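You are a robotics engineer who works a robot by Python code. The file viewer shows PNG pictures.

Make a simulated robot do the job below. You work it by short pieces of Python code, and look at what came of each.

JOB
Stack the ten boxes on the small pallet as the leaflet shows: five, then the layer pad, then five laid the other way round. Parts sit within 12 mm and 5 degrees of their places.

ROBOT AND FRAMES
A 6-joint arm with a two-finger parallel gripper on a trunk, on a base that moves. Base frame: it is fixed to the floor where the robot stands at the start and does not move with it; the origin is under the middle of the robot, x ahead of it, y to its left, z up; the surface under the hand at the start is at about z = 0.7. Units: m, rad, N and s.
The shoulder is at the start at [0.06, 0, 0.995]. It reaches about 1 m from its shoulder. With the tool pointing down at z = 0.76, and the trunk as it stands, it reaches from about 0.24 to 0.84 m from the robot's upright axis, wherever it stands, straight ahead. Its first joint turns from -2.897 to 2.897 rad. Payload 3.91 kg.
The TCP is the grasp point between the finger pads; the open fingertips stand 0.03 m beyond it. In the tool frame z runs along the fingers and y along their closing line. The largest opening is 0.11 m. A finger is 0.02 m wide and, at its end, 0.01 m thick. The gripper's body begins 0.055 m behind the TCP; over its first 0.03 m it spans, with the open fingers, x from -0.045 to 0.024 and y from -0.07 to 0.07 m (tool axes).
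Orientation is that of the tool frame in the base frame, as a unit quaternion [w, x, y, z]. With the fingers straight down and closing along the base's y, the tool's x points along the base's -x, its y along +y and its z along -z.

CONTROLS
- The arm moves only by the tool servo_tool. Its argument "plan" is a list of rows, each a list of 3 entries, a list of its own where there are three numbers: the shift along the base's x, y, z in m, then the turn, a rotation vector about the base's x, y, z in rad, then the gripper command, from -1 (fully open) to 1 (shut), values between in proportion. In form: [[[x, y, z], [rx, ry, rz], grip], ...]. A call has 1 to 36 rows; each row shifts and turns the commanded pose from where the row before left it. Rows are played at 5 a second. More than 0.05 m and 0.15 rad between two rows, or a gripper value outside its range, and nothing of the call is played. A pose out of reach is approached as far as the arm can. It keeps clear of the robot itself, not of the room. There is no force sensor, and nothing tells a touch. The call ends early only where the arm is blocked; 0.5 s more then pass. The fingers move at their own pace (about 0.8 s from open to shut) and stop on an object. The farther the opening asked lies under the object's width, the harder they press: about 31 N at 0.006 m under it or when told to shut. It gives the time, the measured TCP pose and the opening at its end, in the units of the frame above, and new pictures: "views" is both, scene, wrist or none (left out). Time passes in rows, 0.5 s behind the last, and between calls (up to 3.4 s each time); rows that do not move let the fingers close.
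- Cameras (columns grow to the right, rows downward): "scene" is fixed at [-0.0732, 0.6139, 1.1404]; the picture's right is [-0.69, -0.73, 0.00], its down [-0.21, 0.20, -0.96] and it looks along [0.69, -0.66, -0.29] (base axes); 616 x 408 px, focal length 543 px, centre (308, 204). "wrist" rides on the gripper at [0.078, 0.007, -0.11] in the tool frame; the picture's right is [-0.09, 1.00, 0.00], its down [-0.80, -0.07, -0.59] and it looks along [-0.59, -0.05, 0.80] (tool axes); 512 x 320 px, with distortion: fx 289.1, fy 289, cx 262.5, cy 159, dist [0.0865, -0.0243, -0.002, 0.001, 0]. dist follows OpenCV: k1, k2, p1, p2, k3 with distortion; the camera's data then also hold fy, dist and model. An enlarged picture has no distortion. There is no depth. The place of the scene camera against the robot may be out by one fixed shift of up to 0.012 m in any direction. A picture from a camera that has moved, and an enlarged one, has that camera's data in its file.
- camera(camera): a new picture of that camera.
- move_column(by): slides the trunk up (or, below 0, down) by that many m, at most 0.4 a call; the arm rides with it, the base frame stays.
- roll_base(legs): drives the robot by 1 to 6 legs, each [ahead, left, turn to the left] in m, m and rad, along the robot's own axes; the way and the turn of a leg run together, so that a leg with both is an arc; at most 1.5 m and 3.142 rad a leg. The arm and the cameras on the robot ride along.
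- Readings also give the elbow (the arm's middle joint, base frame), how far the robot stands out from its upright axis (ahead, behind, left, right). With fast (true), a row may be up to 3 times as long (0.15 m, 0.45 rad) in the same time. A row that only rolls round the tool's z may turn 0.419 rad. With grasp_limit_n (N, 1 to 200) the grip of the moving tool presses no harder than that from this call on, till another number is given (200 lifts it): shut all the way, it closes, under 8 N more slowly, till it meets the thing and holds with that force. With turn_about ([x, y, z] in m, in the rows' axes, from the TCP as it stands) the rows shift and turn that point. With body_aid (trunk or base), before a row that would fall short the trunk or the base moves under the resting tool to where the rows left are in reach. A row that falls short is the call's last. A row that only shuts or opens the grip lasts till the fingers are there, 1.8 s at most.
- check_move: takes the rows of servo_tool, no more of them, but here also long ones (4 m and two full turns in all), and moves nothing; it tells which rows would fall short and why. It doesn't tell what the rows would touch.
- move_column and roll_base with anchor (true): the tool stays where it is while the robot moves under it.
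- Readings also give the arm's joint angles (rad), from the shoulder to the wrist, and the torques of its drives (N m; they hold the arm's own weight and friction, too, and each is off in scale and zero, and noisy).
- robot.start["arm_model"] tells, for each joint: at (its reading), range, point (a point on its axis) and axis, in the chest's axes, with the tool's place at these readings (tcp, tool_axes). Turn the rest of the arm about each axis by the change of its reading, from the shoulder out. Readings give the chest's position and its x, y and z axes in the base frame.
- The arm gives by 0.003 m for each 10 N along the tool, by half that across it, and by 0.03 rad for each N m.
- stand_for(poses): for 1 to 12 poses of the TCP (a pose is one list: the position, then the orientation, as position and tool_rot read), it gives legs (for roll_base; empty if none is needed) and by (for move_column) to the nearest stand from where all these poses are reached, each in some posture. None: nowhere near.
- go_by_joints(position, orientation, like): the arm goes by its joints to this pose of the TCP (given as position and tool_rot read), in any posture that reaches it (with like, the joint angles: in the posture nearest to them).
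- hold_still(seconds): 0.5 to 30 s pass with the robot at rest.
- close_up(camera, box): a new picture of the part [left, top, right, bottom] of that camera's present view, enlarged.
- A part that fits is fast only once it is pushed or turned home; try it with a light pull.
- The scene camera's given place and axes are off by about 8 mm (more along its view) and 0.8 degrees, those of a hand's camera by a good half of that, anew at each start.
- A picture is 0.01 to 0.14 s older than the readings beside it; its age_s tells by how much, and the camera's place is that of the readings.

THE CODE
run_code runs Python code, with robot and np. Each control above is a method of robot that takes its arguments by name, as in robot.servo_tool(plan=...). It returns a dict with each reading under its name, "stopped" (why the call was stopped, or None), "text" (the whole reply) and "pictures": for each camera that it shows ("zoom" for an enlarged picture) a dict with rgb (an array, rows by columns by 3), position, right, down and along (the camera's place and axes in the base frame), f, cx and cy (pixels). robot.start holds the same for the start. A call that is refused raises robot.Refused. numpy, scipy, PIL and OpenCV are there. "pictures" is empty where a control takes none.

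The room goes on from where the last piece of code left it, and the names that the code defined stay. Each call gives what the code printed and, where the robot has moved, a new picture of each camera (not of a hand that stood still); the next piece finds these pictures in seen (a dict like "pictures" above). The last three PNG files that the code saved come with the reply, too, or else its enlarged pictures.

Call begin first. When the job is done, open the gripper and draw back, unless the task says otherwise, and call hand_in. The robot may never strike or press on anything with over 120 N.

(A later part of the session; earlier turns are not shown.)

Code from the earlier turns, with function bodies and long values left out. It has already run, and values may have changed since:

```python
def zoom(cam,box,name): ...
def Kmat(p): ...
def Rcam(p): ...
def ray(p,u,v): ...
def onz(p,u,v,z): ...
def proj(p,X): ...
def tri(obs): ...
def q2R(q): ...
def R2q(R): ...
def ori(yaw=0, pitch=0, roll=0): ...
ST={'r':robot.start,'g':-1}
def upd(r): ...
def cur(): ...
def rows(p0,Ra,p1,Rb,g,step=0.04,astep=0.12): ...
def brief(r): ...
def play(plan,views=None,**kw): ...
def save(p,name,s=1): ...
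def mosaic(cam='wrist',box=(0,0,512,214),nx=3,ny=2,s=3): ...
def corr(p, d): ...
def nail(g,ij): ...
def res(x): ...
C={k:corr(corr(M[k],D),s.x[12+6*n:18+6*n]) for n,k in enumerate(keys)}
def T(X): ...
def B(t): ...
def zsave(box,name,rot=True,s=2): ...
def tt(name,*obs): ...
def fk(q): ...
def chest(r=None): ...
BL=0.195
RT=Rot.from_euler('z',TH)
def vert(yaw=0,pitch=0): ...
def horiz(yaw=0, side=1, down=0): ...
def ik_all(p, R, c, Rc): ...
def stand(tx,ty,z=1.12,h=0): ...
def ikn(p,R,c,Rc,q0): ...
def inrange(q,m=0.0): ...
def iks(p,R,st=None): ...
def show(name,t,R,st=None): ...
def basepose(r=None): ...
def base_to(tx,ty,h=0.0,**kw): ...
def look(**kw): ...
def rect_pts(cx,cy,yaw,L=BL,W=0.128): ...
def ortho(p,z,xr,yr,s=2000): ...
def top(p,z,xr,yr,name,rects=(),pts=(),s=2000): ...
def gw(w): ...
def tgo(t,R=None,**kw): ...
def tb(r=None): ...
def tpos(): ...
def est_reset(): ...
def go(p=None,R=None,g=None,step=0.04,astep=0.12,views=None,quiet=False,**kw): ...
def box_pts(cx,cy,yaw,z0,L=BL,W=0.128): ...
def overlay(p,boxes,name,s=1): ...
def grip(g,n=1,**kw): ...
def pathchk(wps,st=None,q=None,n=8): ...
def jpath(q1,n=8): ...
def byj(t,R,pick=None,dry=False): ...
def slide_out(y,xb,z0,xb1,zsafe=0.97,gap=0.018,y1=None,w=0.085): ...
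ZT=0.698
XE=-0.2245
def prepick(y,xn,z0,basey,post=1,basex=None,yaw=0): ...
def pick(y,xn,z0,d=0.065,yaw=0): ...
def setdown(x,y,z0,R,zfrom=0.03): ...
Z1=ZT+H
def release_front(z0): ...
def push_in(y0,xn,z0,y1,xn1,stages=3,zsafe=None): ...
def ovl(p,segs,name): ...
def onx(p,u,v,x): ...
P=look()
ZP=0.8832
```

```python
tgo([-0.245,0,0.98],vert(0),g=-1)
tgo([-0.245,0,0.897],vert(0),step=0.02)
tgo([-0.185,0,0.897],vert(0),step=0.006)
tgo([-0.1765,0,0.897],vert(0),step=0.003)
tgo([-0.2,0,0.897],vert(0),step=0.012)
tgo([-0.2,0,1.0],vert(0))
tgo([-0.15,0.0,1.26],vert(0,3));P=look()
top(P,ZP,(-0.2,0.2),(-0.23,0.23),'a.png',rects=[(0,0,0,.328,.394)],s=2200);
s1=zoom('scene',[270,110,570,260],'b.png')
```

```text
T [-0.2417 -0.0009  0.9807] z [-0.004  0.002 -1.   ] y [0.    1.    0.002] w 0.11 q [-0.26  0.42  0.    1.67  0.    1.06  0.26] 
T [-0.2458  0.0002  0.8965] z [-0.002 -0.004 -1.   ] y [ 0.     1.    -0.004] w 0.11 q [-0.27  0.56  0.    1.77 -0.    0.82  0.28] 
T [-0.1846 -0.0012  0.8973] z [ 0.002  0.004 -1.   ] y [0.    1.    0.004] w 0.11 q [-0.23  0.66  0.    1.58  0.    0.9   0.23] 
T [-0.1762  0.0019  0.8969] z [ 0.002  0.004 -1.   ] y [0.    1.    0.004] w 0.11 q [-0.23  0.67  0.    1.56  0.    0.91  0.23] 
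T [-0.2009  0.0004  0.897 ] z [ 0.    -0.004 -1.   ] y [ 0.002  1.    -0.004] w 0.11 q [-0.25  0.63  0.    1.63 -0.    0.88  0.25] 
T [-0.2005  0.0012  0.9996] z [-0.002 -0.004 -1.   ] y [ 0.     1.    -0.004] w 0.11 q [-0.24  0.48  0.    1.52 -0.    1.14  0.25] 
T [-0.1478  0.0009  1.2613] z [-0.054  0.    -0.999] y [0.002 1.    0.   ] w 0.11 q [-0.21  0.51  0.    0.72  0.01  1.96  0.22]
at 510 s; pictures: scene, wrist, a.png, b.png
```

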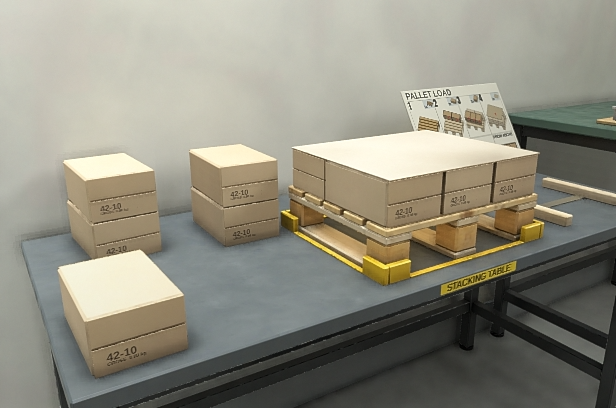

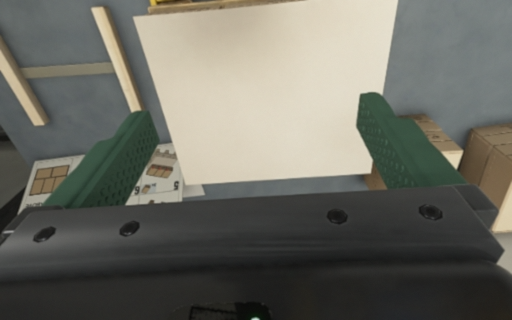

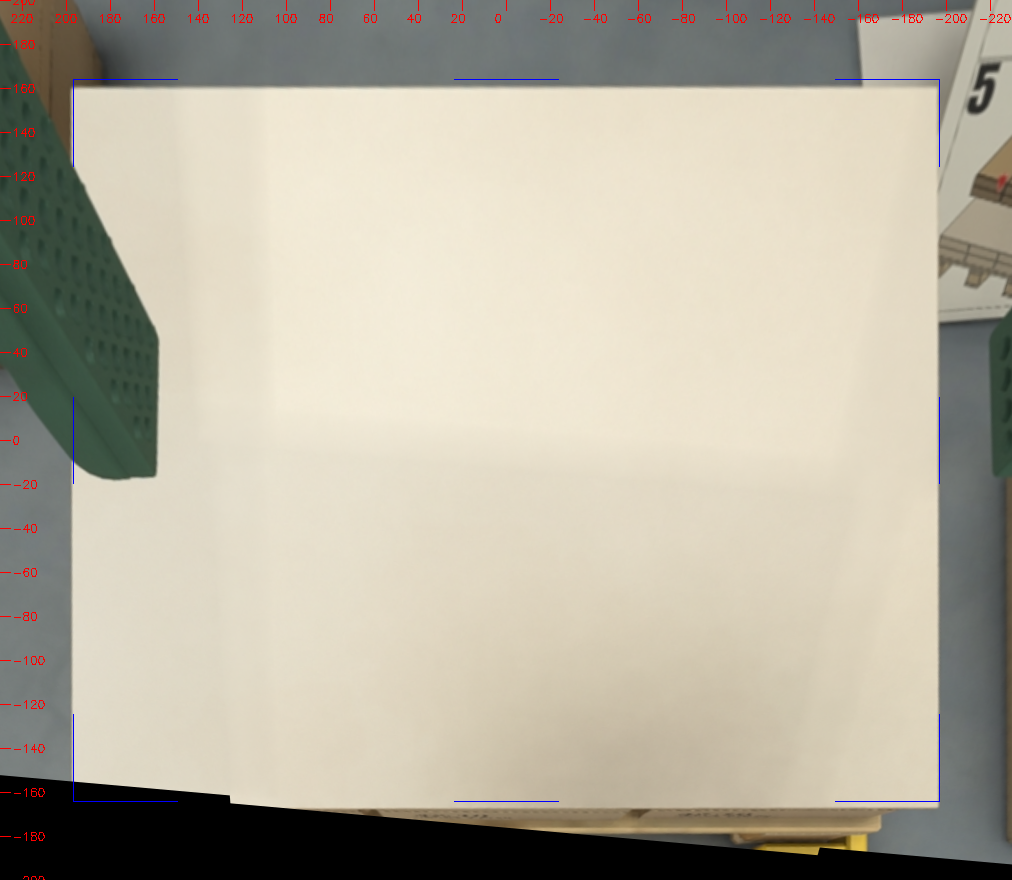

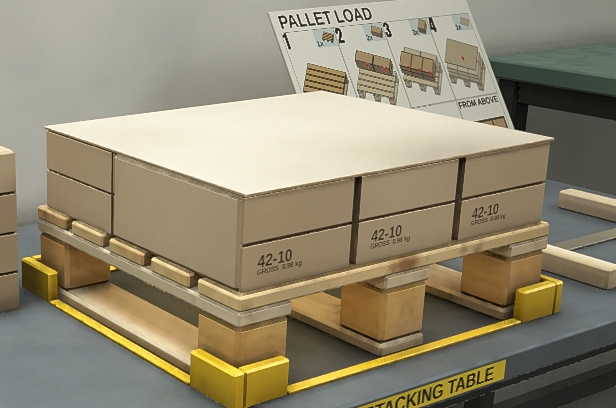

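```python
tgo([-0.25,0.0,1.15],vert(0,0))
r=base_to(-0.66,0.45)
tgo([0.06,0.45,1.14],vert(0,-5));P=look()
top(P,.868,(0.08,0.42),(0.2,0.76),'b.png',rects=[(0.226,0.317,0),(0.274,0.558,2)],s=2000);
print('wall foot',T(onz(C['l'],1400,254,0)),T(onz(C['l'],1400,292,0.1)))
X,e=tri([(C['l'],1400,254),(C['j'],1300,453)]);print(T(onz(C['j'],1300,453,0)))
slide_out(0.638,0.001,ZT,XE-0.071+BL,y1=0.636,zsafe=0.95)
tgo([-0.27,0.62,1.05],vert(0,10),g=-1);P2=look()
top(P2,Z1,(-0.33,-0.05),(0.48,0.78),'a.png',rects=[(XE-0.071+BL/2,0.636,0)],s=2500);
```

```text
T [-0.2514  0.0016  1.1498] z [-0.002  0.002 -1.   ] y [0.002 1.    0.002] w 0.11 q [-0.27  0.24  0.    1.39  0.    1.52  0.27] 
base (array([-0.6585,  0.4472]), 0.014048834520891756) None
T [0.0611 0.4489 1.138 ] z [ 0.087 -0.003 -0.996] y [ 0.001  1.    -0.003] w 0.11 q [-0.09  0.81  0.    0.58 -0.01  1.66  0.1 ] 
wall foot [0.3986 1.2891 0.    ] [0.4147 1.2388 0.1   ]
[0.4021 1.3971 0.    ]
T [0.0279 0.639  0.9511] z [ 0.006  0.001 -1.   ] y [0.    1.    0.001] w 0.085 q [-0.38  0.93  0.    0.89 -0.    1.32  0.4 ] 
T [0.0298 0.6394 0.7461] z [-0.004  0.004 -1.   ] y [0.    1.    0.004] w 0.085 q [-0.38  1.2   0.    0.96  0.    0.98  0.39] 
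T [-0.0801  0.6356  0.7473] z [-0.002  0.002 -1.   ] y [0.    1.    0.002] w 0.085 q [-0.45  1.04  0.    1.37  0.    0.73  0.46] 
T [-0.0899  0.6347  0.7486] z [-0.     0.004 -1.   ] y [0.    1.    0.004] w 0.0851 q [-0.45  1.03  0.    1.4   0.    0.71  0.47] 
T [-0.0786  0.635   0.7477] z [-0.002  0.004 -1.   ] y [0.    1.    0.004] w 0.085 q [-0.45  1.04  0.    1.36  0.    0.73  0.46] 
T [-0.0761  0.6379  0.949 ] z [-0.002  0.004 -1.   ] y [0.    1.    0.004] w 0.085 q [-0.45  0.72  0.    1.28  0.    1.14  0.46] 
T [-0.2711  0.62    1.051 ] z [-0.17  -0.006 -0.985] y [ 0.003  1.    -0.006] w 0.1101 q [-0.59  0.29  0.    1.61  0.09  1.39  0.58]
at 529 s; pictures: scene, wrist, b.png, a.png
```

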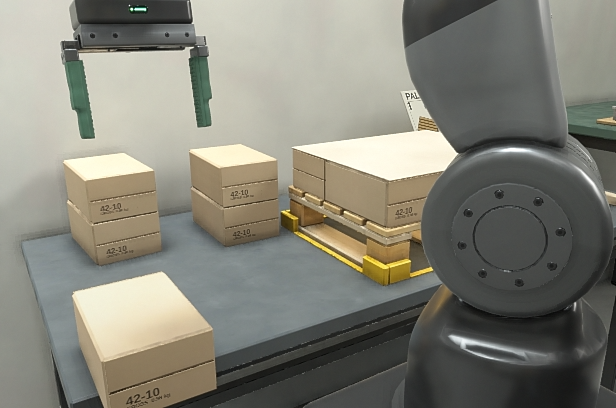

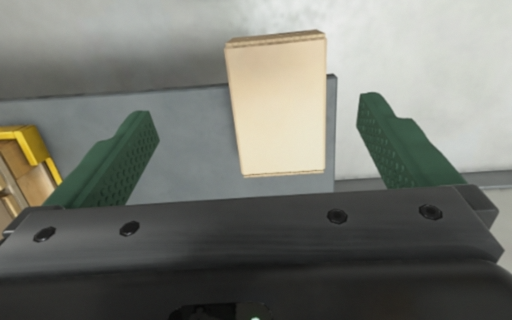

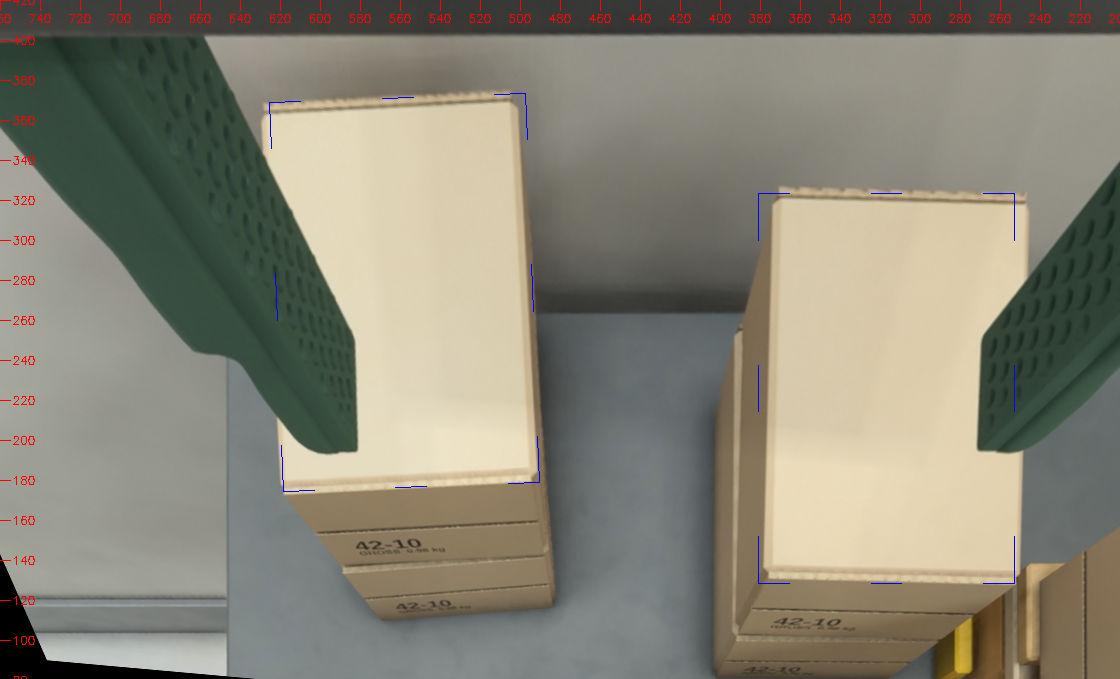

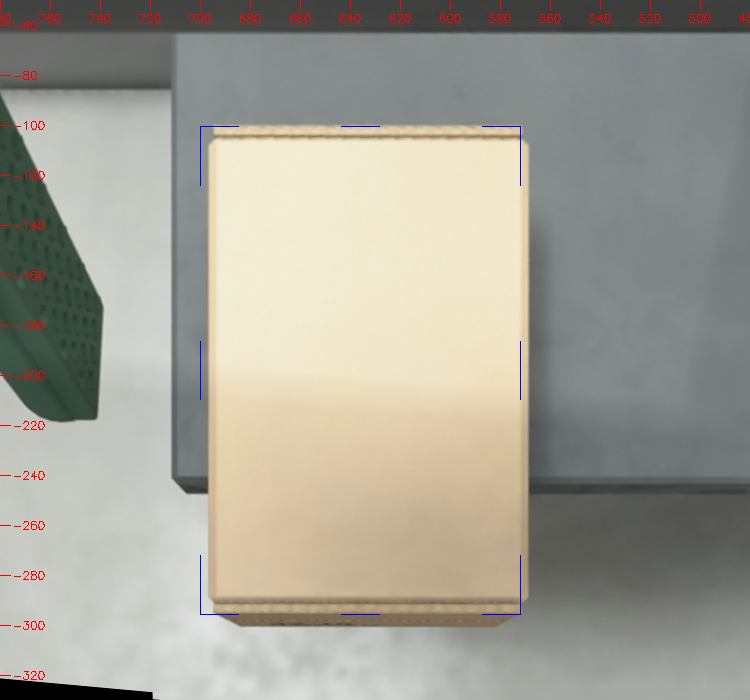

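```python
tgo([-0.22,0.60,1.10],vert(0,0))
P=prepick(0.633,-0.2955,ZT,0.50,post=2,basex=-0.91)
```

```text
T [-0.2197  0.5992  1.1004] z [ 0.    -0.002 -1.   ] y [-0.006  1.    -0.002] w 0.1101 q [-0.52  0.26  0.    1.5  -0.    1.38  0.53] 
base (array([-0.9122,  0.499 ]), 0.010048834520891753) None
  joint path min [-0.4704  0.633   0.996 ] max [-0.3569  0.7503  1.1006]
T [-0.3807  0.6334  1.0203] z [ 1.    -0.002 -0.002] y [0.002 0.002 1.   ] w 0.1101 q [-0.61  0.59  0.    2.04  0.7  -1.16  1.25] 
  [-0.3505, 0.633, 0.7404999999999999] [-0.57  1.45  0.    1.73  0.58 -1.61  1.6 ] elbow [-0.5   0.73  1.1 ] j6 [-0.555  0.633  0.74 ]
  [-0.26049999999999995, 0.633, 0.7404999999999999] [-0.45  1.42  0.    1.54  0.48 -1.41  1.49] elbow [-0.48  0.69  1.11] j6 [-0.465  0.633  0.74 ]
T [-0.3502  0.6334  0.739 ] z [ 1.    -0.002  0.   ] y [-0.     0.004  1.   ] w 0.1101 q [-0.57  1.45  0.    1.73  0.59 -1.6   1.59]
at 538 s; pictures: scene, wrist, a.png
```

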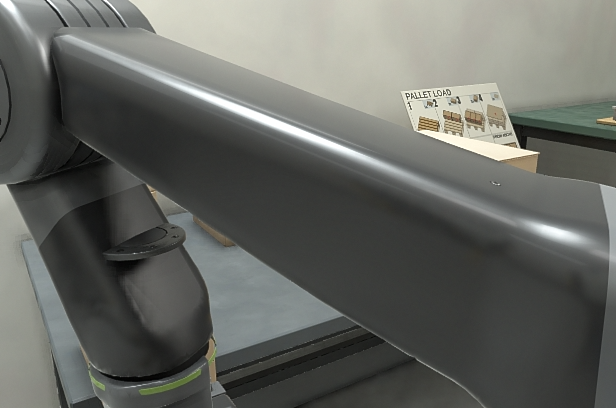

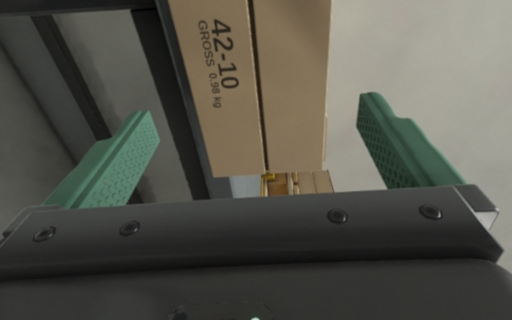

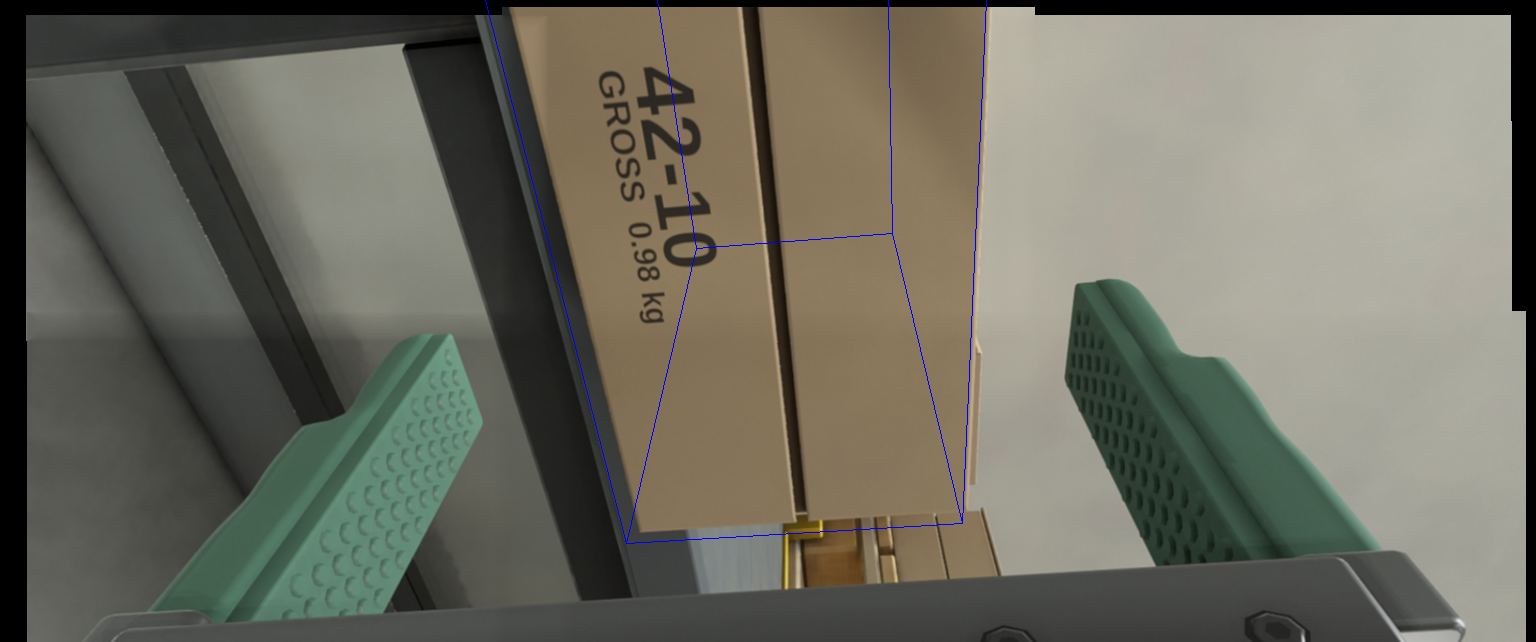

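```python
pick(0.635,-0.2955,ZT+0.001,d=0.064)
tgo([-0.262,0.635,1.0],horiz(0,1),step=0.02)
r=base_to(-0.89,-0.25);tb()
tgo([-0.204,-0.139,0.98],horiz(0,1),step=0.02)
ok=setdown(-0.204,-0.139,ZP,horiz(0,1));print(ok)
s1=zoom('scene',[280,90,600,290],'a.png')
```

```text
T [-0.2617  0.6334  0.7407] z [1.    0.002 0.   ] y [0. 0. 1.] w 0.1101 q [-0.46  1.42  0.    1.54  0.48 -1.41  1.49] 
T [-0.2641  0.6341  0.7415] z [1.    0.002 0.   ] y [0. 0. 1.] w 0.0835 q [-0.46  1.42  0.    1.55  0.48 -1.41  1.49] 
T [-0.264   0.6359  0.767 ] z [ 1.     0.001 -0.001] y [ 0.001 -0.001  1.   ] w 0.0837 q [-0.46  1.35  0.    1.59  0.48 -1.39  1.48] 
T [-0.2618  0.6335  0.768 ] z [ 1.     0.001 -0.001] y [ 0.001 -0.001  1.   ] w 0.0837 q [-0.46  1.35  0.    1.59  0.48 -1.39  1.48] 
[0.37, -29.04, -0.1, -4.28, -0.42, -3.78, -0.12]
T [-0.2608  0.6342  0.9982] z [1.    0.003 0.005] y [-0.005 -0.002  1.   ] w 0.0837 q [-0.45  0.76  0.    1.75  0.56 -1.02  1.26] 
base (array([-0.8882, -0.2588]), 0.009048834520891752) None
T [-0.236  -0.1254  0.9989] z [ 1.    -0.002  0.006] y [-0.006 -0.005  1.   ] w 0.0837 q [-0.46  0.76  0.    1.75  0.56 -1.03  1.26] 
T [-0.2041 -0.1396  0.9805] z [ 1.    -0.002  0.006] y [-0.006 -0.003  1.   ] w 0.0837 q [-0.4   0.84  0.    1.68  0.49 -1.02  1.3 ] 
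T [-0.2063 -0.1381  0.9568] z [ 1.    -0.003 -0.003] y [ 0.003 -0.003  1.   ] w 0.0837 q [-0.4   0.89  0.    1.68  0.48 -1.06  1.32] 
T [-0.2048 -0.1392  0.9296] z [ 1.    -0.002  0.   ] y [0. 0. 1.] w 0.0837 q [-0.4   0.96  0.    1.67  0.47 -1.1   1.35] 
T [-0.2023 -0.1397  0.9261] z [ 1.    -0.002  0.   ] y [0. 0. 1.] w 0.0837 q [-0.4   0.96  0.    1.67  0.46 -1.11  1.35] 
   dz 0.001 wrist torque change 0.11 j2 -0.26
T [-0.2028 -0.1395  0.9256] z [ 1.    -0.002  0.002] y [-0.002 -0.     1.   ] w 0.0836 q [-0.4   0.97  0.    1.67  0.46 -1.12  1.35] 
   dz -0.001 wrist torque change 1.03 j2 3.09
T [-0.204  -0.1397  0.9252] z [ 1.    -0.     0.012] y [-0.012  0.001  1.   ] w 0.0836 q [-0.4   0.98  0.    1.67  0.46 -1.13  1.36] 
   dz -0.003 wrist torque change 2.69 j2 7.66
True
at 556 s; pictures: scene, wrist, a.png
```

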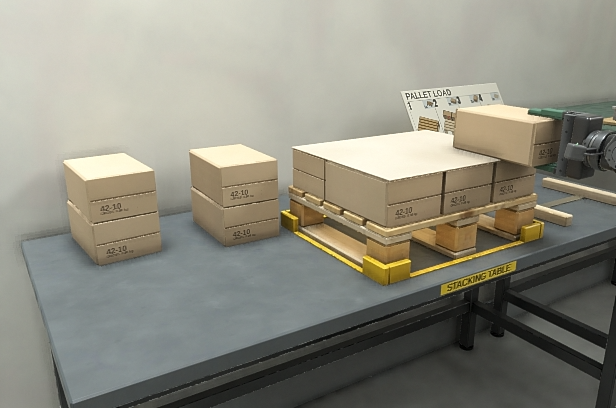

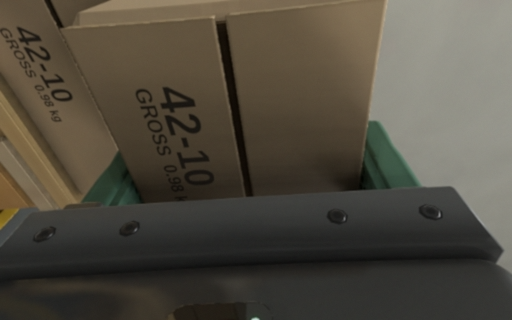

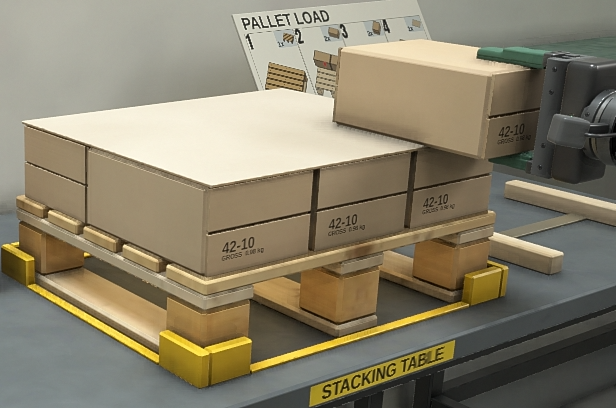

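```python
release_front(ZP)
r=base_to(-0.85,0.36);tb()
r=base_to(-0.54,0.36);tb()
print(ST['r']['stands out'])
tgo([0.16,0.32,1.10],vert(0,5));P=look()
top(P,.868,(0.08,0.36),(0.2,0.5),'a.png',rects=[(0.227,0.312,-1.3)],s=2500);
pathchk([(tpos(),vert(0,5)),([0.27,0.311,0.93],vert(0)),([0.27,0.311,0.89],vert(0))])
```

```text
T [-0.2046 -0.1387  0.9215] z [ 1.     0.003 -0.001] y [0.001 0.001 1.   ] w 0.1096 q [-0.4   0.98  0.    1.67  0.46 -1.12  1.36] 
T [-0.2993 -0.1383  0.9235] z [ 1.     0.004 -0.004] y [0.004 0.002 1.   ] w 0.1096 q [-0.5   0.92  0.    1.92  0.53 -1.31  1.42] 
T [-0.3247 -0.1399  1.1199] z [ 1.     0.004 -0.004] y [0.004 0.002 1.   ] w 0.1096 q [-0.51  0.33  0.    1.91  0.75 -0.82  1.  ] 
  joint path min [-0.3256 -0.1396  1.105 ] max [-0.2511 -0.021   1.18  ]
T [-0.2993 -0.1393  1.1799] z [-0.088 -0.001 -0.996] y [ 0.005  1.    -0.001] w 0.1096 q [-0.32  0.57  0.    0.85  0.03  1.8   0.34] 
base (array([-0.8502,  0.3679]), 0.009048834520891752) None
T [-0.2626  0.4834  1.1795] z [-0.089  0.001 -0.996] y [0.003 1.    0.001] w 0.1096 q [-0.32  0.57  0.    0.85  0.03  1.8   0.34] 
base (array([-0.5457,  0.3551]), 0.015048834520891757) None
T [0.0439 0.4813 1.18  ] z [-0.088  0.001 -0.996] y [-0.002  1.     0.001] w 0.1096 q [-0.32  0.57  0.    0.85  0.03  1.8   0.34] 
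[0.658, 0.28, 0.28, 0.28]
T [0.1568 0.3191 1.0992] z [-0.088  0.001 -0.996] y [-0.002  1.     0.001] w 0.1096 q [-0.02  0.86  0.    0.6   0.    1.77  0.04] 
  [0.27, 0.311, 0.93] [-0.    1.25  0.    0.31  0.    1.59  0.02] elbow [-0.09  0.37  1.18] j6 [0.27  0.311 1.135]
  [0.27, 0.311, 0.89] [-0.    1.27  0.    0.36  0.    1.5   0.02] elbow [-0.09  0.37  1.17] j6 [0.27  0.311 1.095]
at 574 s; pictures: scene, wrist, a.png
```

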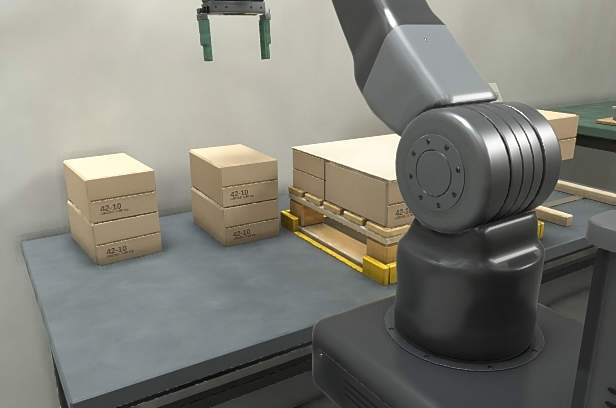

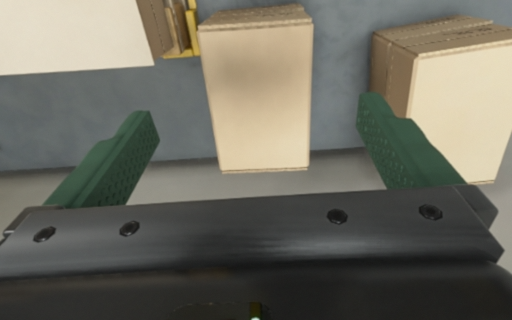

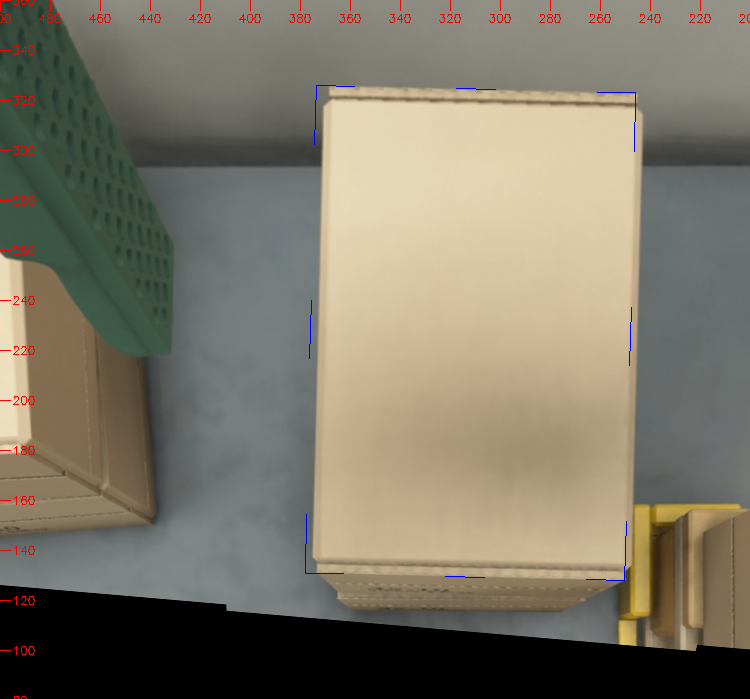

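```python
def raw(dt,n=1):
    d=RT.apply(dt)/n
    r=play([[list(map(float,d)),[0,0,0],float(ST['g'])]]*n);return r
def press(x,y,ztop,F=12,w=0.07,yaw=0):
    tgo([x,y,ztop+0.03+0.04],vert(yaw),g=gw(w))
    tgo([x,y,ztop+0.03+0.006],vert(yaw),step=0.008)
    t0=np.array(ST['r']['joint torques']);c,_=chest();lev=np.linalg.norm((B([x,y,0])-c)[:2])-0.06
    for i in range(11):
        r=raw([0,0,-0.0015]);f=(r['joint torques'][1]-t0[1])/lev
        print('   z',round(tpos()[2],4),'F',round(f,1))
        if f>F:break
    return t0,lev
t0,lev=press(0.27,0.309,0.868)
r=raw([-0.03,0,0],6);tb();print(np.array(r['joint torques'])-t0)
s1=zoom('scene',[160,110,340,260],'a.png')
```

```text
T [0.27   0.3099 0.9373] z [-0.006  0.001 -1.   ] y [-0.002  1.     0.001] w 0.0695 q [-0.    1.24  0.    0.3   0.    1.61  0.02] 
T [0.2698 0.3086 0.9042] z [ 0.001 -0.006 -1.   ] y [-0.002  1.    -0.006] w 0.0695 q [-0.    1.25  0.    0.36 -0.    1.53  0.02] 
   z 0.9023 F 0.5
   z 0.9013 F 0.5
   z 0.8995 F 1.9
   z 0.8996 F 5.8
   z 0.8993 F 8.5
   z 0.8991 F 10.5
   z 0.8995 F 10.9
   z 0.8993 F 12.6
T [0.2427 0.3075 0.8985] z [ 0.016 -0.    -1.   ] y [ 0.  1. -0.] w 0.0695 q [-0.    1.16  0.    0.57 -0.    1.4   0.02] 
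[ 0.13 14.02 -0.13  7.65  1.12  1.57 -0.14]
at 582 s; pictures: scene, wrist, a.png
```

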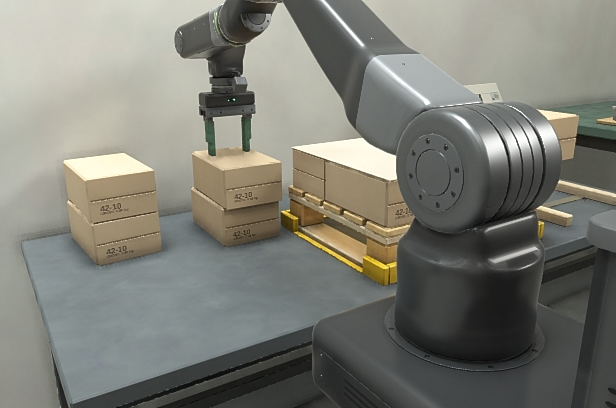

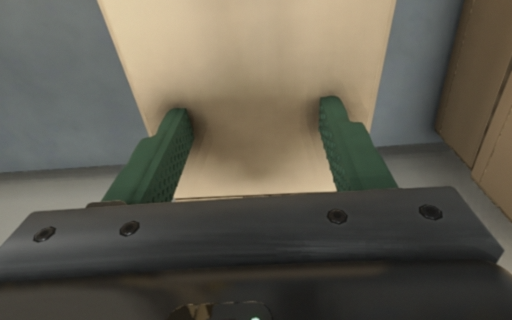

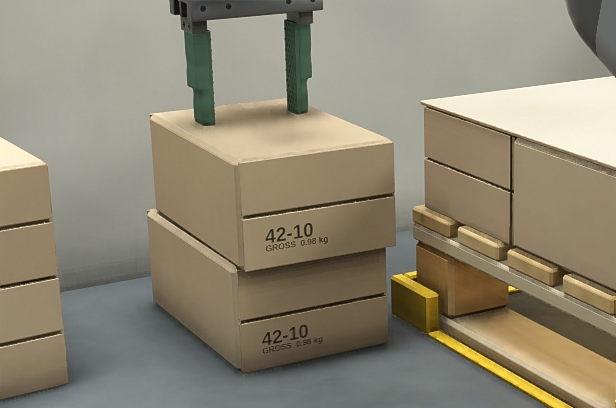

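```python
r=raw([-0.028,0.004,0],6);tb();print(np.array(r['joint torques'])-t0)
raw([0,0,0.012],3);raw([0,0,0.04],1);tb()
tgo([0.09,0.32,1.10],vert(0,5),g=-1);P=look()
top(P,.868,(0.02,0.32),(0.2,0.5),'a.png',rects=[(0.227-0.056,0.312,-1.3)],s=2500);
```

```text
T [0.2184 0.3106 0.8991] z [ 0.018  0.002 -1.   ] y [0.006 1.    0.002] w 0.0695 q [-0.01  1.09  0.    0.72 -0.    1.31  0.03] 
[-0.92 14.63 -0.05  9.92  1.31  2.55 -0.3 ]
T [0.2118 0.3123 0.9431] z [ 0.    -0.004 -1.   ] y [ 0.     1.    -0.004] w 0.0696 q [-0.01  1.04  0.    0.69 -0.    1.41  0.03] 
T [0.0896 0.3177 1.1008] z [-0.087  0.001 -0.996] y [0.001 1.    0.001] w 0.1094 q [-0.02  0.68  0.    0.91  0.    1.64  0.04]
at 587 s; pictures: scene, wrist, a.png
```

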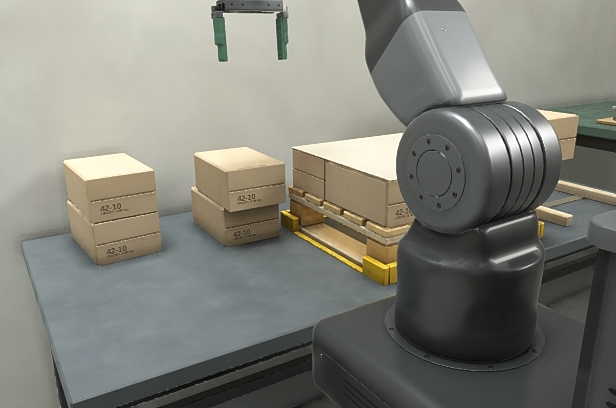

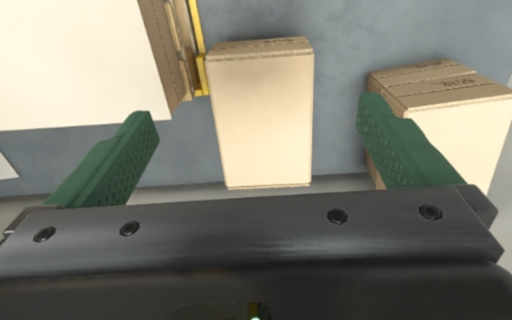

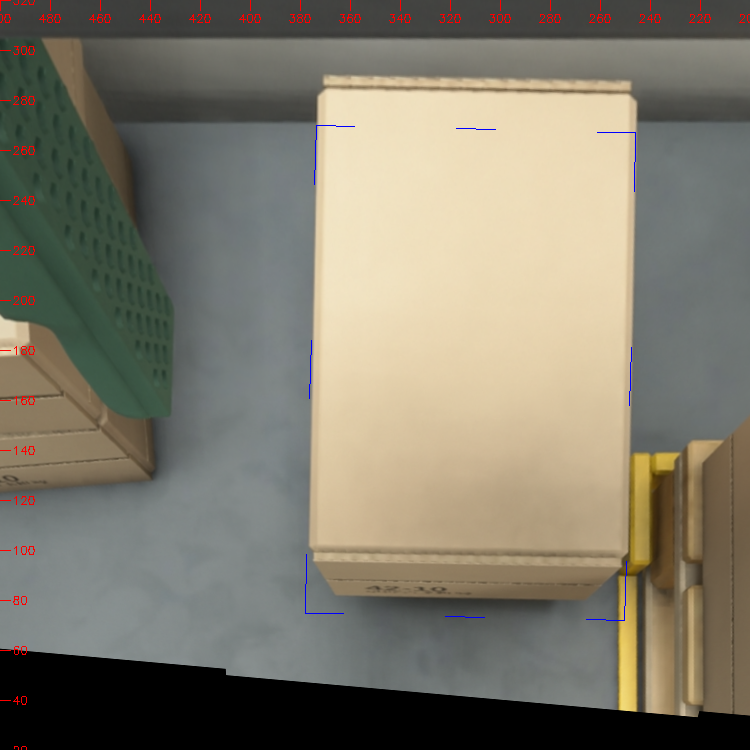

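```python
t0,lev=press(0.255,0.310,0.869,F=16)
for i in range(2):
    r=raw([-0.013,0,0],4);tb();print(np.array(r['joint torques'])-t0)
raw([0,0,0.015],3);raw([0,0,0.04],1);tb()
tgo([0.07,0.32,1.10],vert(0,5),g=-1);P=look()
top(P,.869,(0.02,0.32),(0.2,0.5),'a.png',rects=[(0.094-0.024+BL/2,0.311,-1)],s=2500);
s1=zoom('scene',[160,110,340,260],'b.png')
```

```text
T [0.2552 0.3103 0.9412] z [-0.     0.002 -1.   ] y [0.    1.    0.002] w 0.0697 q [-0.01  1.18  0.    0.42  0.    1.55  0.02] 
T [0.2559 0.3102 0.9036] z [ 0.002  0.    -1.   ] y [0. 1. 0.] w 0.0697 q [-0.    1.2   0.    0.46  0.    1.47  0.02] 
   z 0.9035 F 1.3
   z 0.9019 F 0.1
   z 0.8998 F 0.1
   z 0.8997 F 2.6
   z 0.8995 F 6.4
   z 0.8992 F 8.4
   z 0.8993 F 10.7
   z 0.899 F 10.6
   z 0.8988 F 13.6
   z 0.8987 F 17.9
T [0.2476 0.3112 0.898 ] z [ 0.018 -0.    -1.   ] y [-0.002  1.    -0.   ] w 0.0697 q [-0.01  1.17  0.    0.55  0.    1.4   0.02] 
[ 0.07 13.2  -0.1   9.15  1.26  2.33 -0.01]
T [0.2334 0.3123 0.8981] z [ 0.02  0.   -1.  ] y [0. 1. 0.] w 0.0697 q [-0.01  1.13  0.    0.63  0.    1.36  0.02] 
[ 0.02 14.21  0.07 10.04  1.32  2.82  0.02]
T [0.2292 0.3099 0.9438] z [ 0.002  0.002 -1.   ] y [0.    1.    0.002] w 0.0697 q [-0.01  1.09  0.    0.59  0.    1.46  0.02] 
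T [0.0676 0.3207 1.1016] z [-0.088 -0.003 -0.996] y [ 0.002  1.    -0.003] w 0.1095 q [-0.03  0.62  0.    1.    0.    1.61  0.05]
at 602 s; pictures: scene, wrist, a.png, b.png
```

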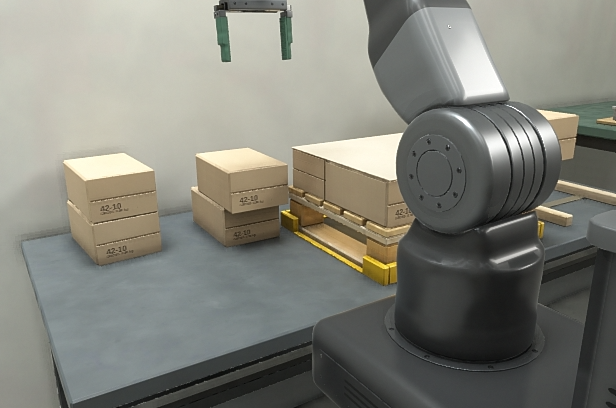

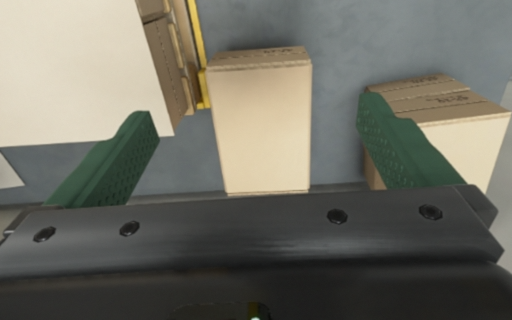

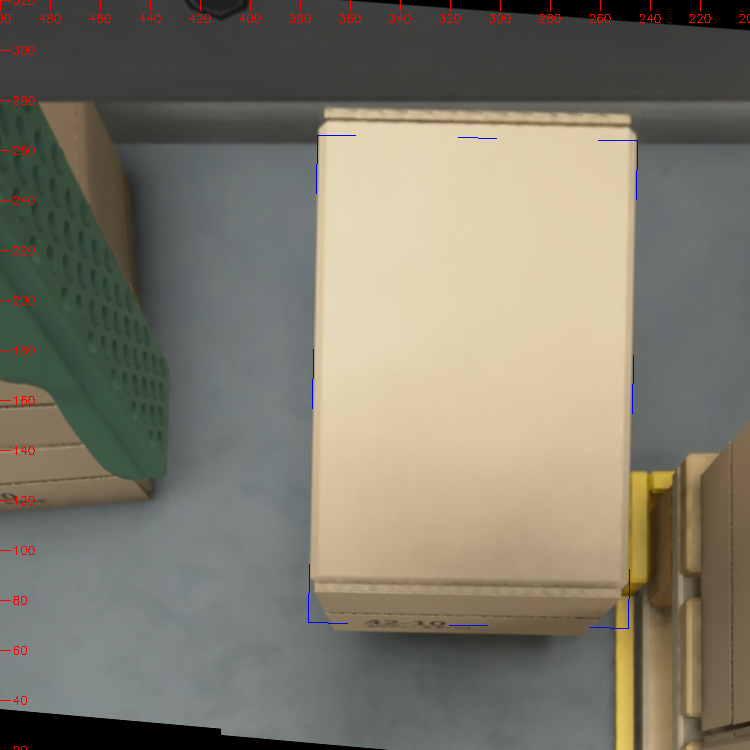

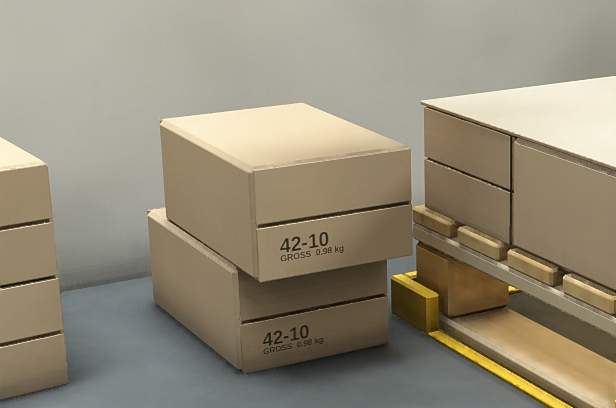

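```python
pathchk([(tpos(),vert(0,5)),([0.293,0.309,0.92],vert(0)),([0.293,0.309,0.835],vert(0))])
slide_out(0.309,0.2755,Z1,0.127-0.071+BL,zsafe=0.92,gap=0.008)
tgo([0.03,0.32,1.10],vert(0,5),g=-1);P=look()
top(P,.869,(0.02,0.32),(0.2,0.5),'a.png',rects=[(0.056+BL/2,0.309,0)],s=2500);
tgo([-0.12,0.34,1.0],vert(0,-10));P=look()
top(P,ZT,(0.02,0.32),(0.2,0.7),'b.png',s=2000);
```

```text
BAD [0.293 0.309 0.92 ] [-0.    1.37  0.    0.06  0.    1.7   0.02] 2.380514352008593e-16
  [0.293, 0.309, 0.92] [-0.    1.37  0.    0.06  0.    1.7   0.02] elbow [-0.07  0.37  1.13] j6 [0.293 0.309 1.125]
  [0.293, 0.309, 0.835] [-0.    1.43  0.    0.19  0.    1.52  0.02] elbow [-0.07  0.37  1.11] j6 [0.293 0.309 1.04 ]
T [0.2945 0.31   0.9195] z [-0.004  0.002 -1.   ] y [0.002 1.    0.002] w 0.0844 q [-0.    1.38  0.    0.06  0.    1.71  0.02] 
T [0.2924 0.3104 0.8343] z [-0.002  0.002 -1.   ] y [0.002 1.    0.002] w 0.0844 q [-0.    1.42  0.    0.2   0.    1.52  0.02] 
T [0.2756 0.3095 0.8345] z [-0.     0.002 -1.   ] y [0.002 1.    0.002] w 0.0844 q [-0.    1.34  0.    0.37  0.    1.43  0.02] 
T [0.2614 0.307  0.8327] z [-0.002  0.002 -1.   ] y [0.002 1.    0.002] w 0.0844 q [-0.    1.3   0.    0.48  0.    1.37  0.02] 
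T [0.2726 0.3085 0.8337] z [-0.002  0.002 -1.   ] y [0.002 1.    0.002] w 0.0844 q [-0.    1.33  0.    0.39  0.    1.42  0.02] 
T [0.2728 0.3081 0.919 ] z [-0.002  0.002 -1.   ] y [0.002 1.    0.002] w 0.0844 q [-0.    1.26  0.    0.31  0.    1.57  0.02] 
T [0.0306 0.3186 1.1005] z [-0.08  -0.001 -0.997] y [-0.006  1.    -0.   ] w 0.1094 q [-0.03  0.53  0.    1.14  0.    1.55  0.04] 
  off by [ 0.0048  0.0024 -0.0025] [-0.0044  0.0009  0.0065]
T [-0.1152  0.3424  0.9975] z [ 0.173 -0.003 -0.985] y [-0.007  1.    -0.004] w 0.1094 q [-0.13  0.21  0.    1.9  -0.04  0.86  0.16]
at 613 s; pictures: scene, wrist, a.png, b.png
```

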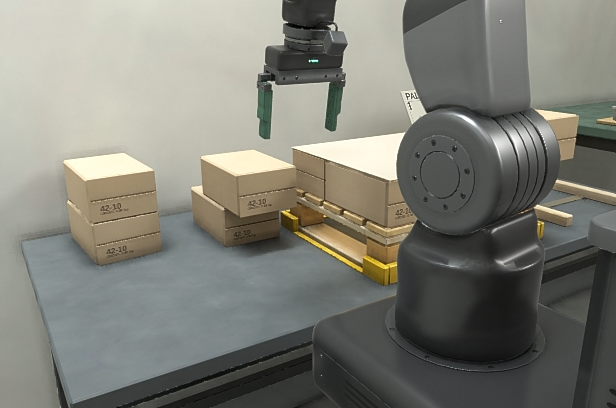

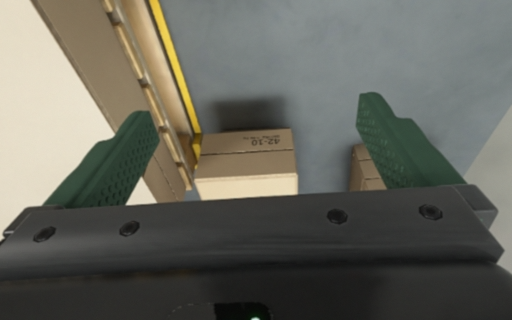

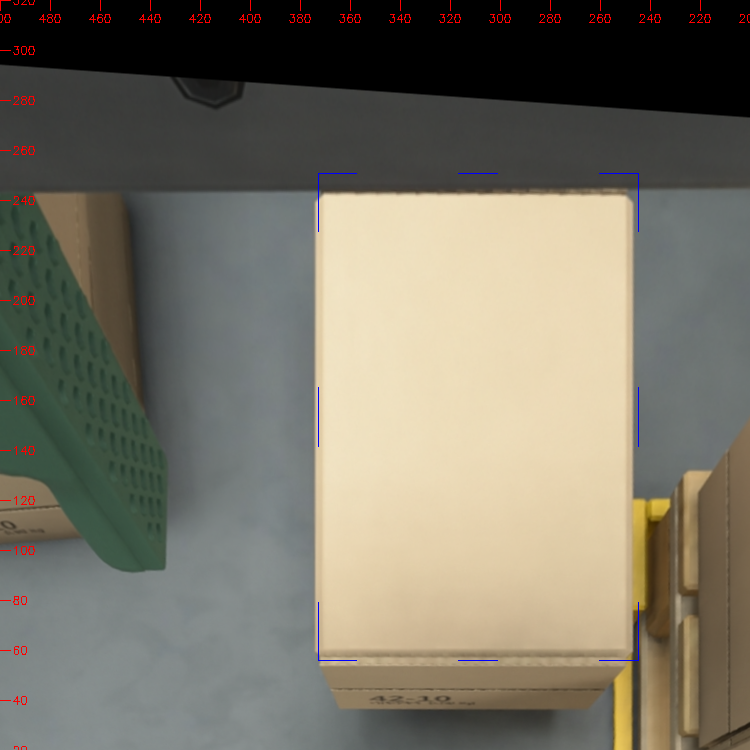

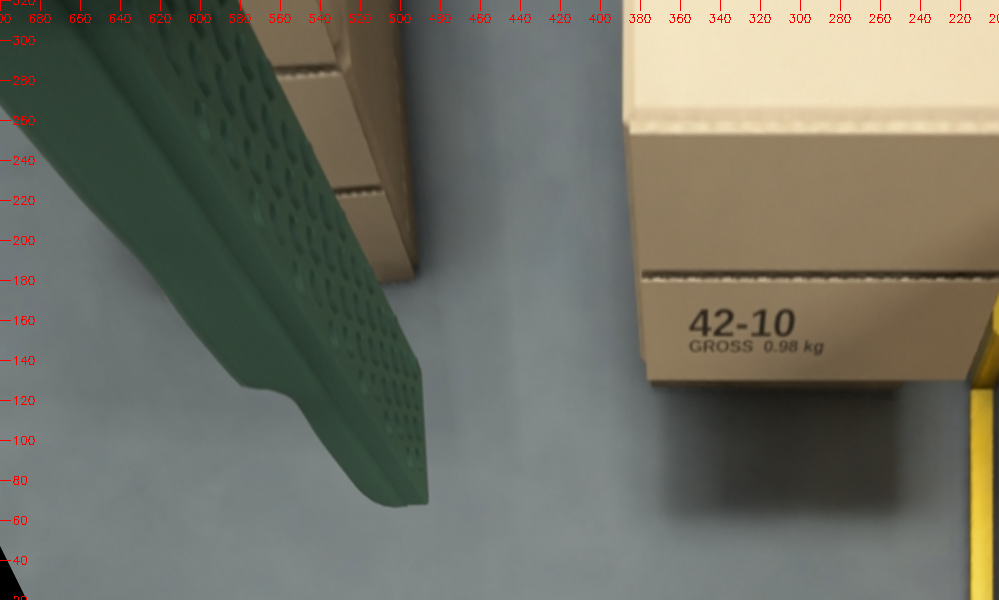

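```python
tgo([0.0,0.36,1.12],vert(0,0))
P=prepick(0.3105,0.054,Z1+0.001,0.33,post=2,basex=-0.62)
s1=zoom('scene',[160,90,460,290],'b.png')
```

```text
T [-0.0029  0.3608  1.1204] z [ 0.008 -0.001 -1.   ] y [ 0.002  1.    -0.001] w 0.1094 q [-0.12  0.4   0.    1.26  0.    1.47  0.14] 
base (array([-0.6172,  0.3314]), -0.002951165479108231) None
  joint path min [-0.0783  0.3105  0.9912] max [0.0258 0.346  1.1215]
T [-0.0311  0.31    1.0201] z [ 1.    -0.004 -0.   ] y [ 0.    -0.002  1.   ] w 0.1094 q [-0.13  0.64  0.    2.06  0.15 -1.13  1.51] 
  [-0.0010000000000000009, 0.3105, 0.8264999999999999] [-0.11  1.22  0.    1.87  0.11 -1.52  1.57] elbow [-0.17  0.38  1.19] j6 [-0.206  0.31   0.826]
  [0.089, 0.3105, 0.8264999999999999] [-0.09  1.23  0.    1.62  0.09 -1.28  1.54] elbow [-0.17  0.37  1.19] j6 [-0.116  0.31   0.826]
T [-0.0023  0.3114  0.8264] z [ 1.     0.005 -0.001] y [ 0.001 -0.001  1.   ] w 0.1094 q [-0.12  1.22  0.    1.87  0.12 -1.52  1.57]
at 622 s; pictures: scene, wrist, a.png, b.png
```

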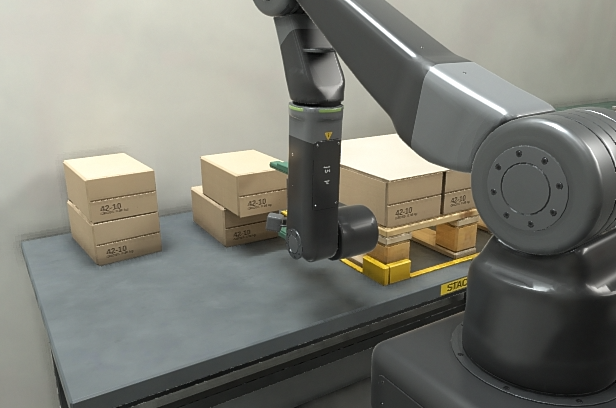

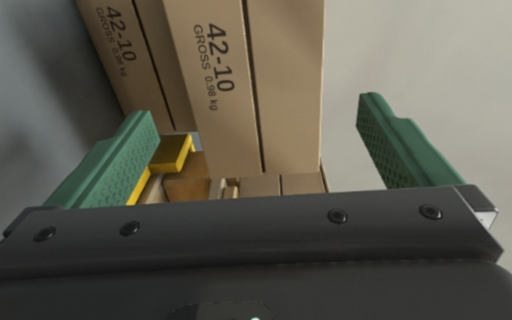

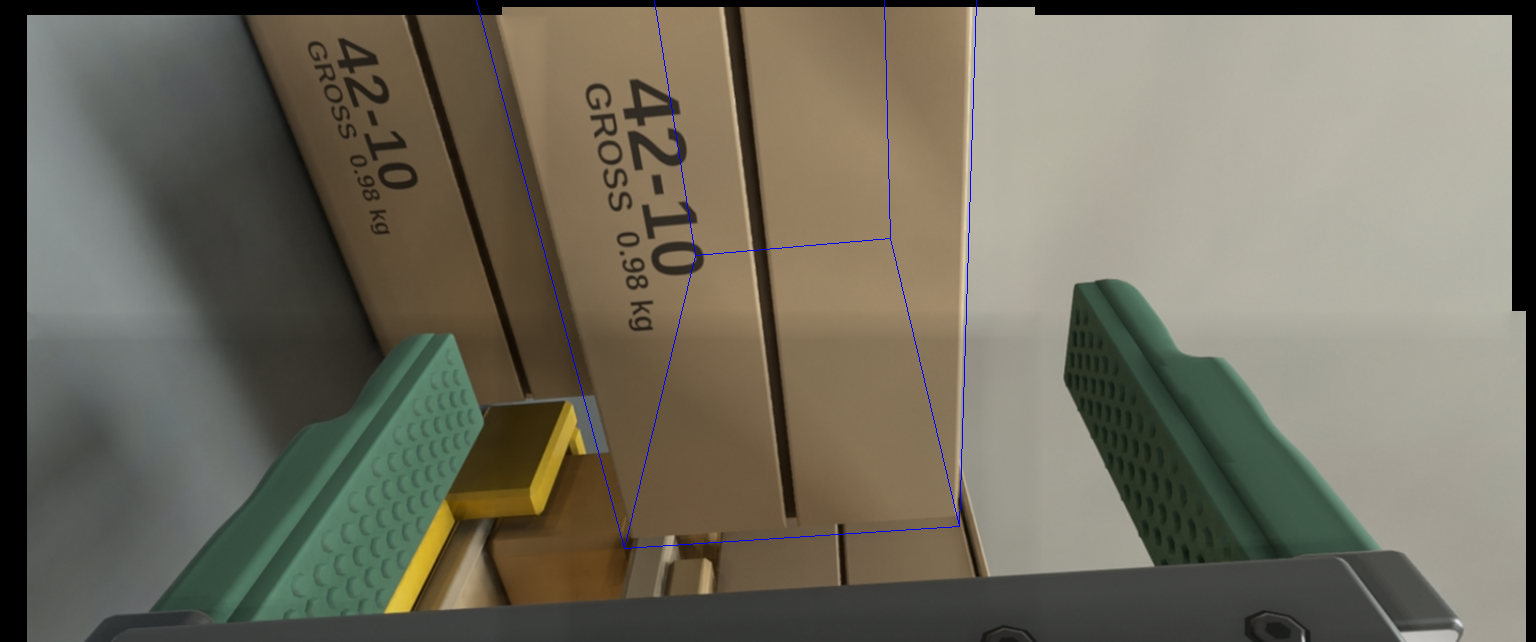

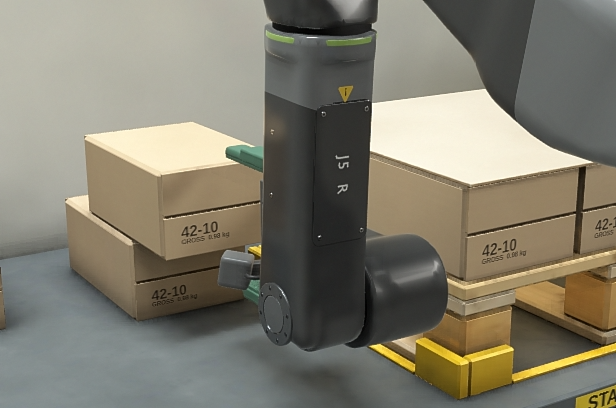

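```python
pick(0.312,0.055,Z1+0.001,d=0.063)
tgo([0.07,0.312,1.05],horiz(0,1),step=0.02)
r=base_to(-0.89,0.33);tb()
r=base_to(-0.89,0.02);tb()
tgo([-0.204,0.0,1.03],horiz(0,1),step=0.02)
ok=setdown(-0.204,0.0,ZP,horiz(0,1));print(ok)
s1=zoom('scene',[280,90,600,290],'a.png')
```

```text
T [0.0871 0.3124 0.8247] z [ 1.     0.007 -0.003] y [ 0.003 -0.001  1.   ] w 0.1094 q [-0.1   1.22  0.    1.63  0.1  -1.28  1.55] 
T [0.0874 0.3114 0.8264] z [1.    0.005 0.003] y [-0.003  0.003  1.   ] w 0.0837 q [-0.1   1.23  0.    1.62  0.1  -1.28  1.54] 
T [0.0886 0.3124 0.851 ] z [ 1.     0.005 -0.004] y [0.004 0.007 1.   ] w 0.0836 q [-0.1   1.16  0.    1.65  0.1  -1.24  1.53] 
T [0.0879 0.3105 0.8527] z [ 1.     0.006 -0.   ] y [ 0.    -0.002  1.   ] w 0.0836 q [-0.09  1.16  0.    1.66  0.1  -1.25  1.54] 
[0.06, -29.4, -0.23, -7.01, -0.34, -3.92, -0.16]
T [0.0701 0.3128 1.0503] z [ 1.    -0.     0.002] y [-0.002 -0.     1.   ] w 0.0836 q [-0.1   0.67  0.    1.76  0.14 -0.87  1.48] 
base (array([-0.8946,  0.3309]), 0.0020488345208917735) None
T [-0.199   0.3092  1.0492] z [ 1.    -0.001  0.001] y [-0.001 -0.001  1.   ] w 0.0836 q [-0.1   0.67  0.    1.76  0.14 -0.87  1.48] 
base (array([-0.887 ,  0.0166]), -0.0069511654791082345) None
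T [-0.1962 -0.0057  1.0494] z [ 1.    -0.006  0.002] y [-0.002  0.002  1.   ] w 0.0836 q [-0.1   0.68  0.    1.76  0.14 -0.87  1.48] 
T [-0.2038  0.0004  1.0288] z [1.    0.002 0.002] y [-0.002  0.002  1.   ] w 0.0836 q [-0.12  0.71  0.    1.79  0.13 -0.93  1.49] 
T [-0.205   0.0002  0.9545] z [ 1.     0.003 -0.003] y [ 0.003 -0.001  1.   ] w 0.0836 q [-0.11  0.89  0.    1.79  0.12 -1.11  1.52] 
T [-0.204   0.0001  0.9304] z [ 1.     0.003 -0.003] y [ 0.003 -0.001  1.   ] w 0.0836 q [-0.11  0.95  0.    1.78  0.12 -1.16  1.52] 
T [-0.2034  0.001   0.9265] z [ 1.     0.003 -0.003] y [ 0.003 -0.001  1.   ] w 0.0836 q [-0.11  0.96  0.    1.78  0.12 -1.17  1.53] 
   dz 0.001 wrist torque change 0.04 j2 -0.75
T [-0.2042  0.0017  0.9256] z [1.    0.003 0.005] y [-0.005  0.002  1.   ] w 0.0836 q [-0.12  0.97  0.    1.78  0.12 -1.18  1.52] 
   dz -0.001 wrist torque change 0.94 j2 2.62
T [-0.204   0.0017  0.9253] z [ 1.    -0.001  0.011] y [-0.011 -0.     1.   ] w 0.0835 q [-0.12  0.97  0.    1.78  0.12 -1.19  1.52] 
   dz -0.003 wrist torque change 2.3 j2 6.48
True
at 641 s; pictures: scene, wrist, a.png
```

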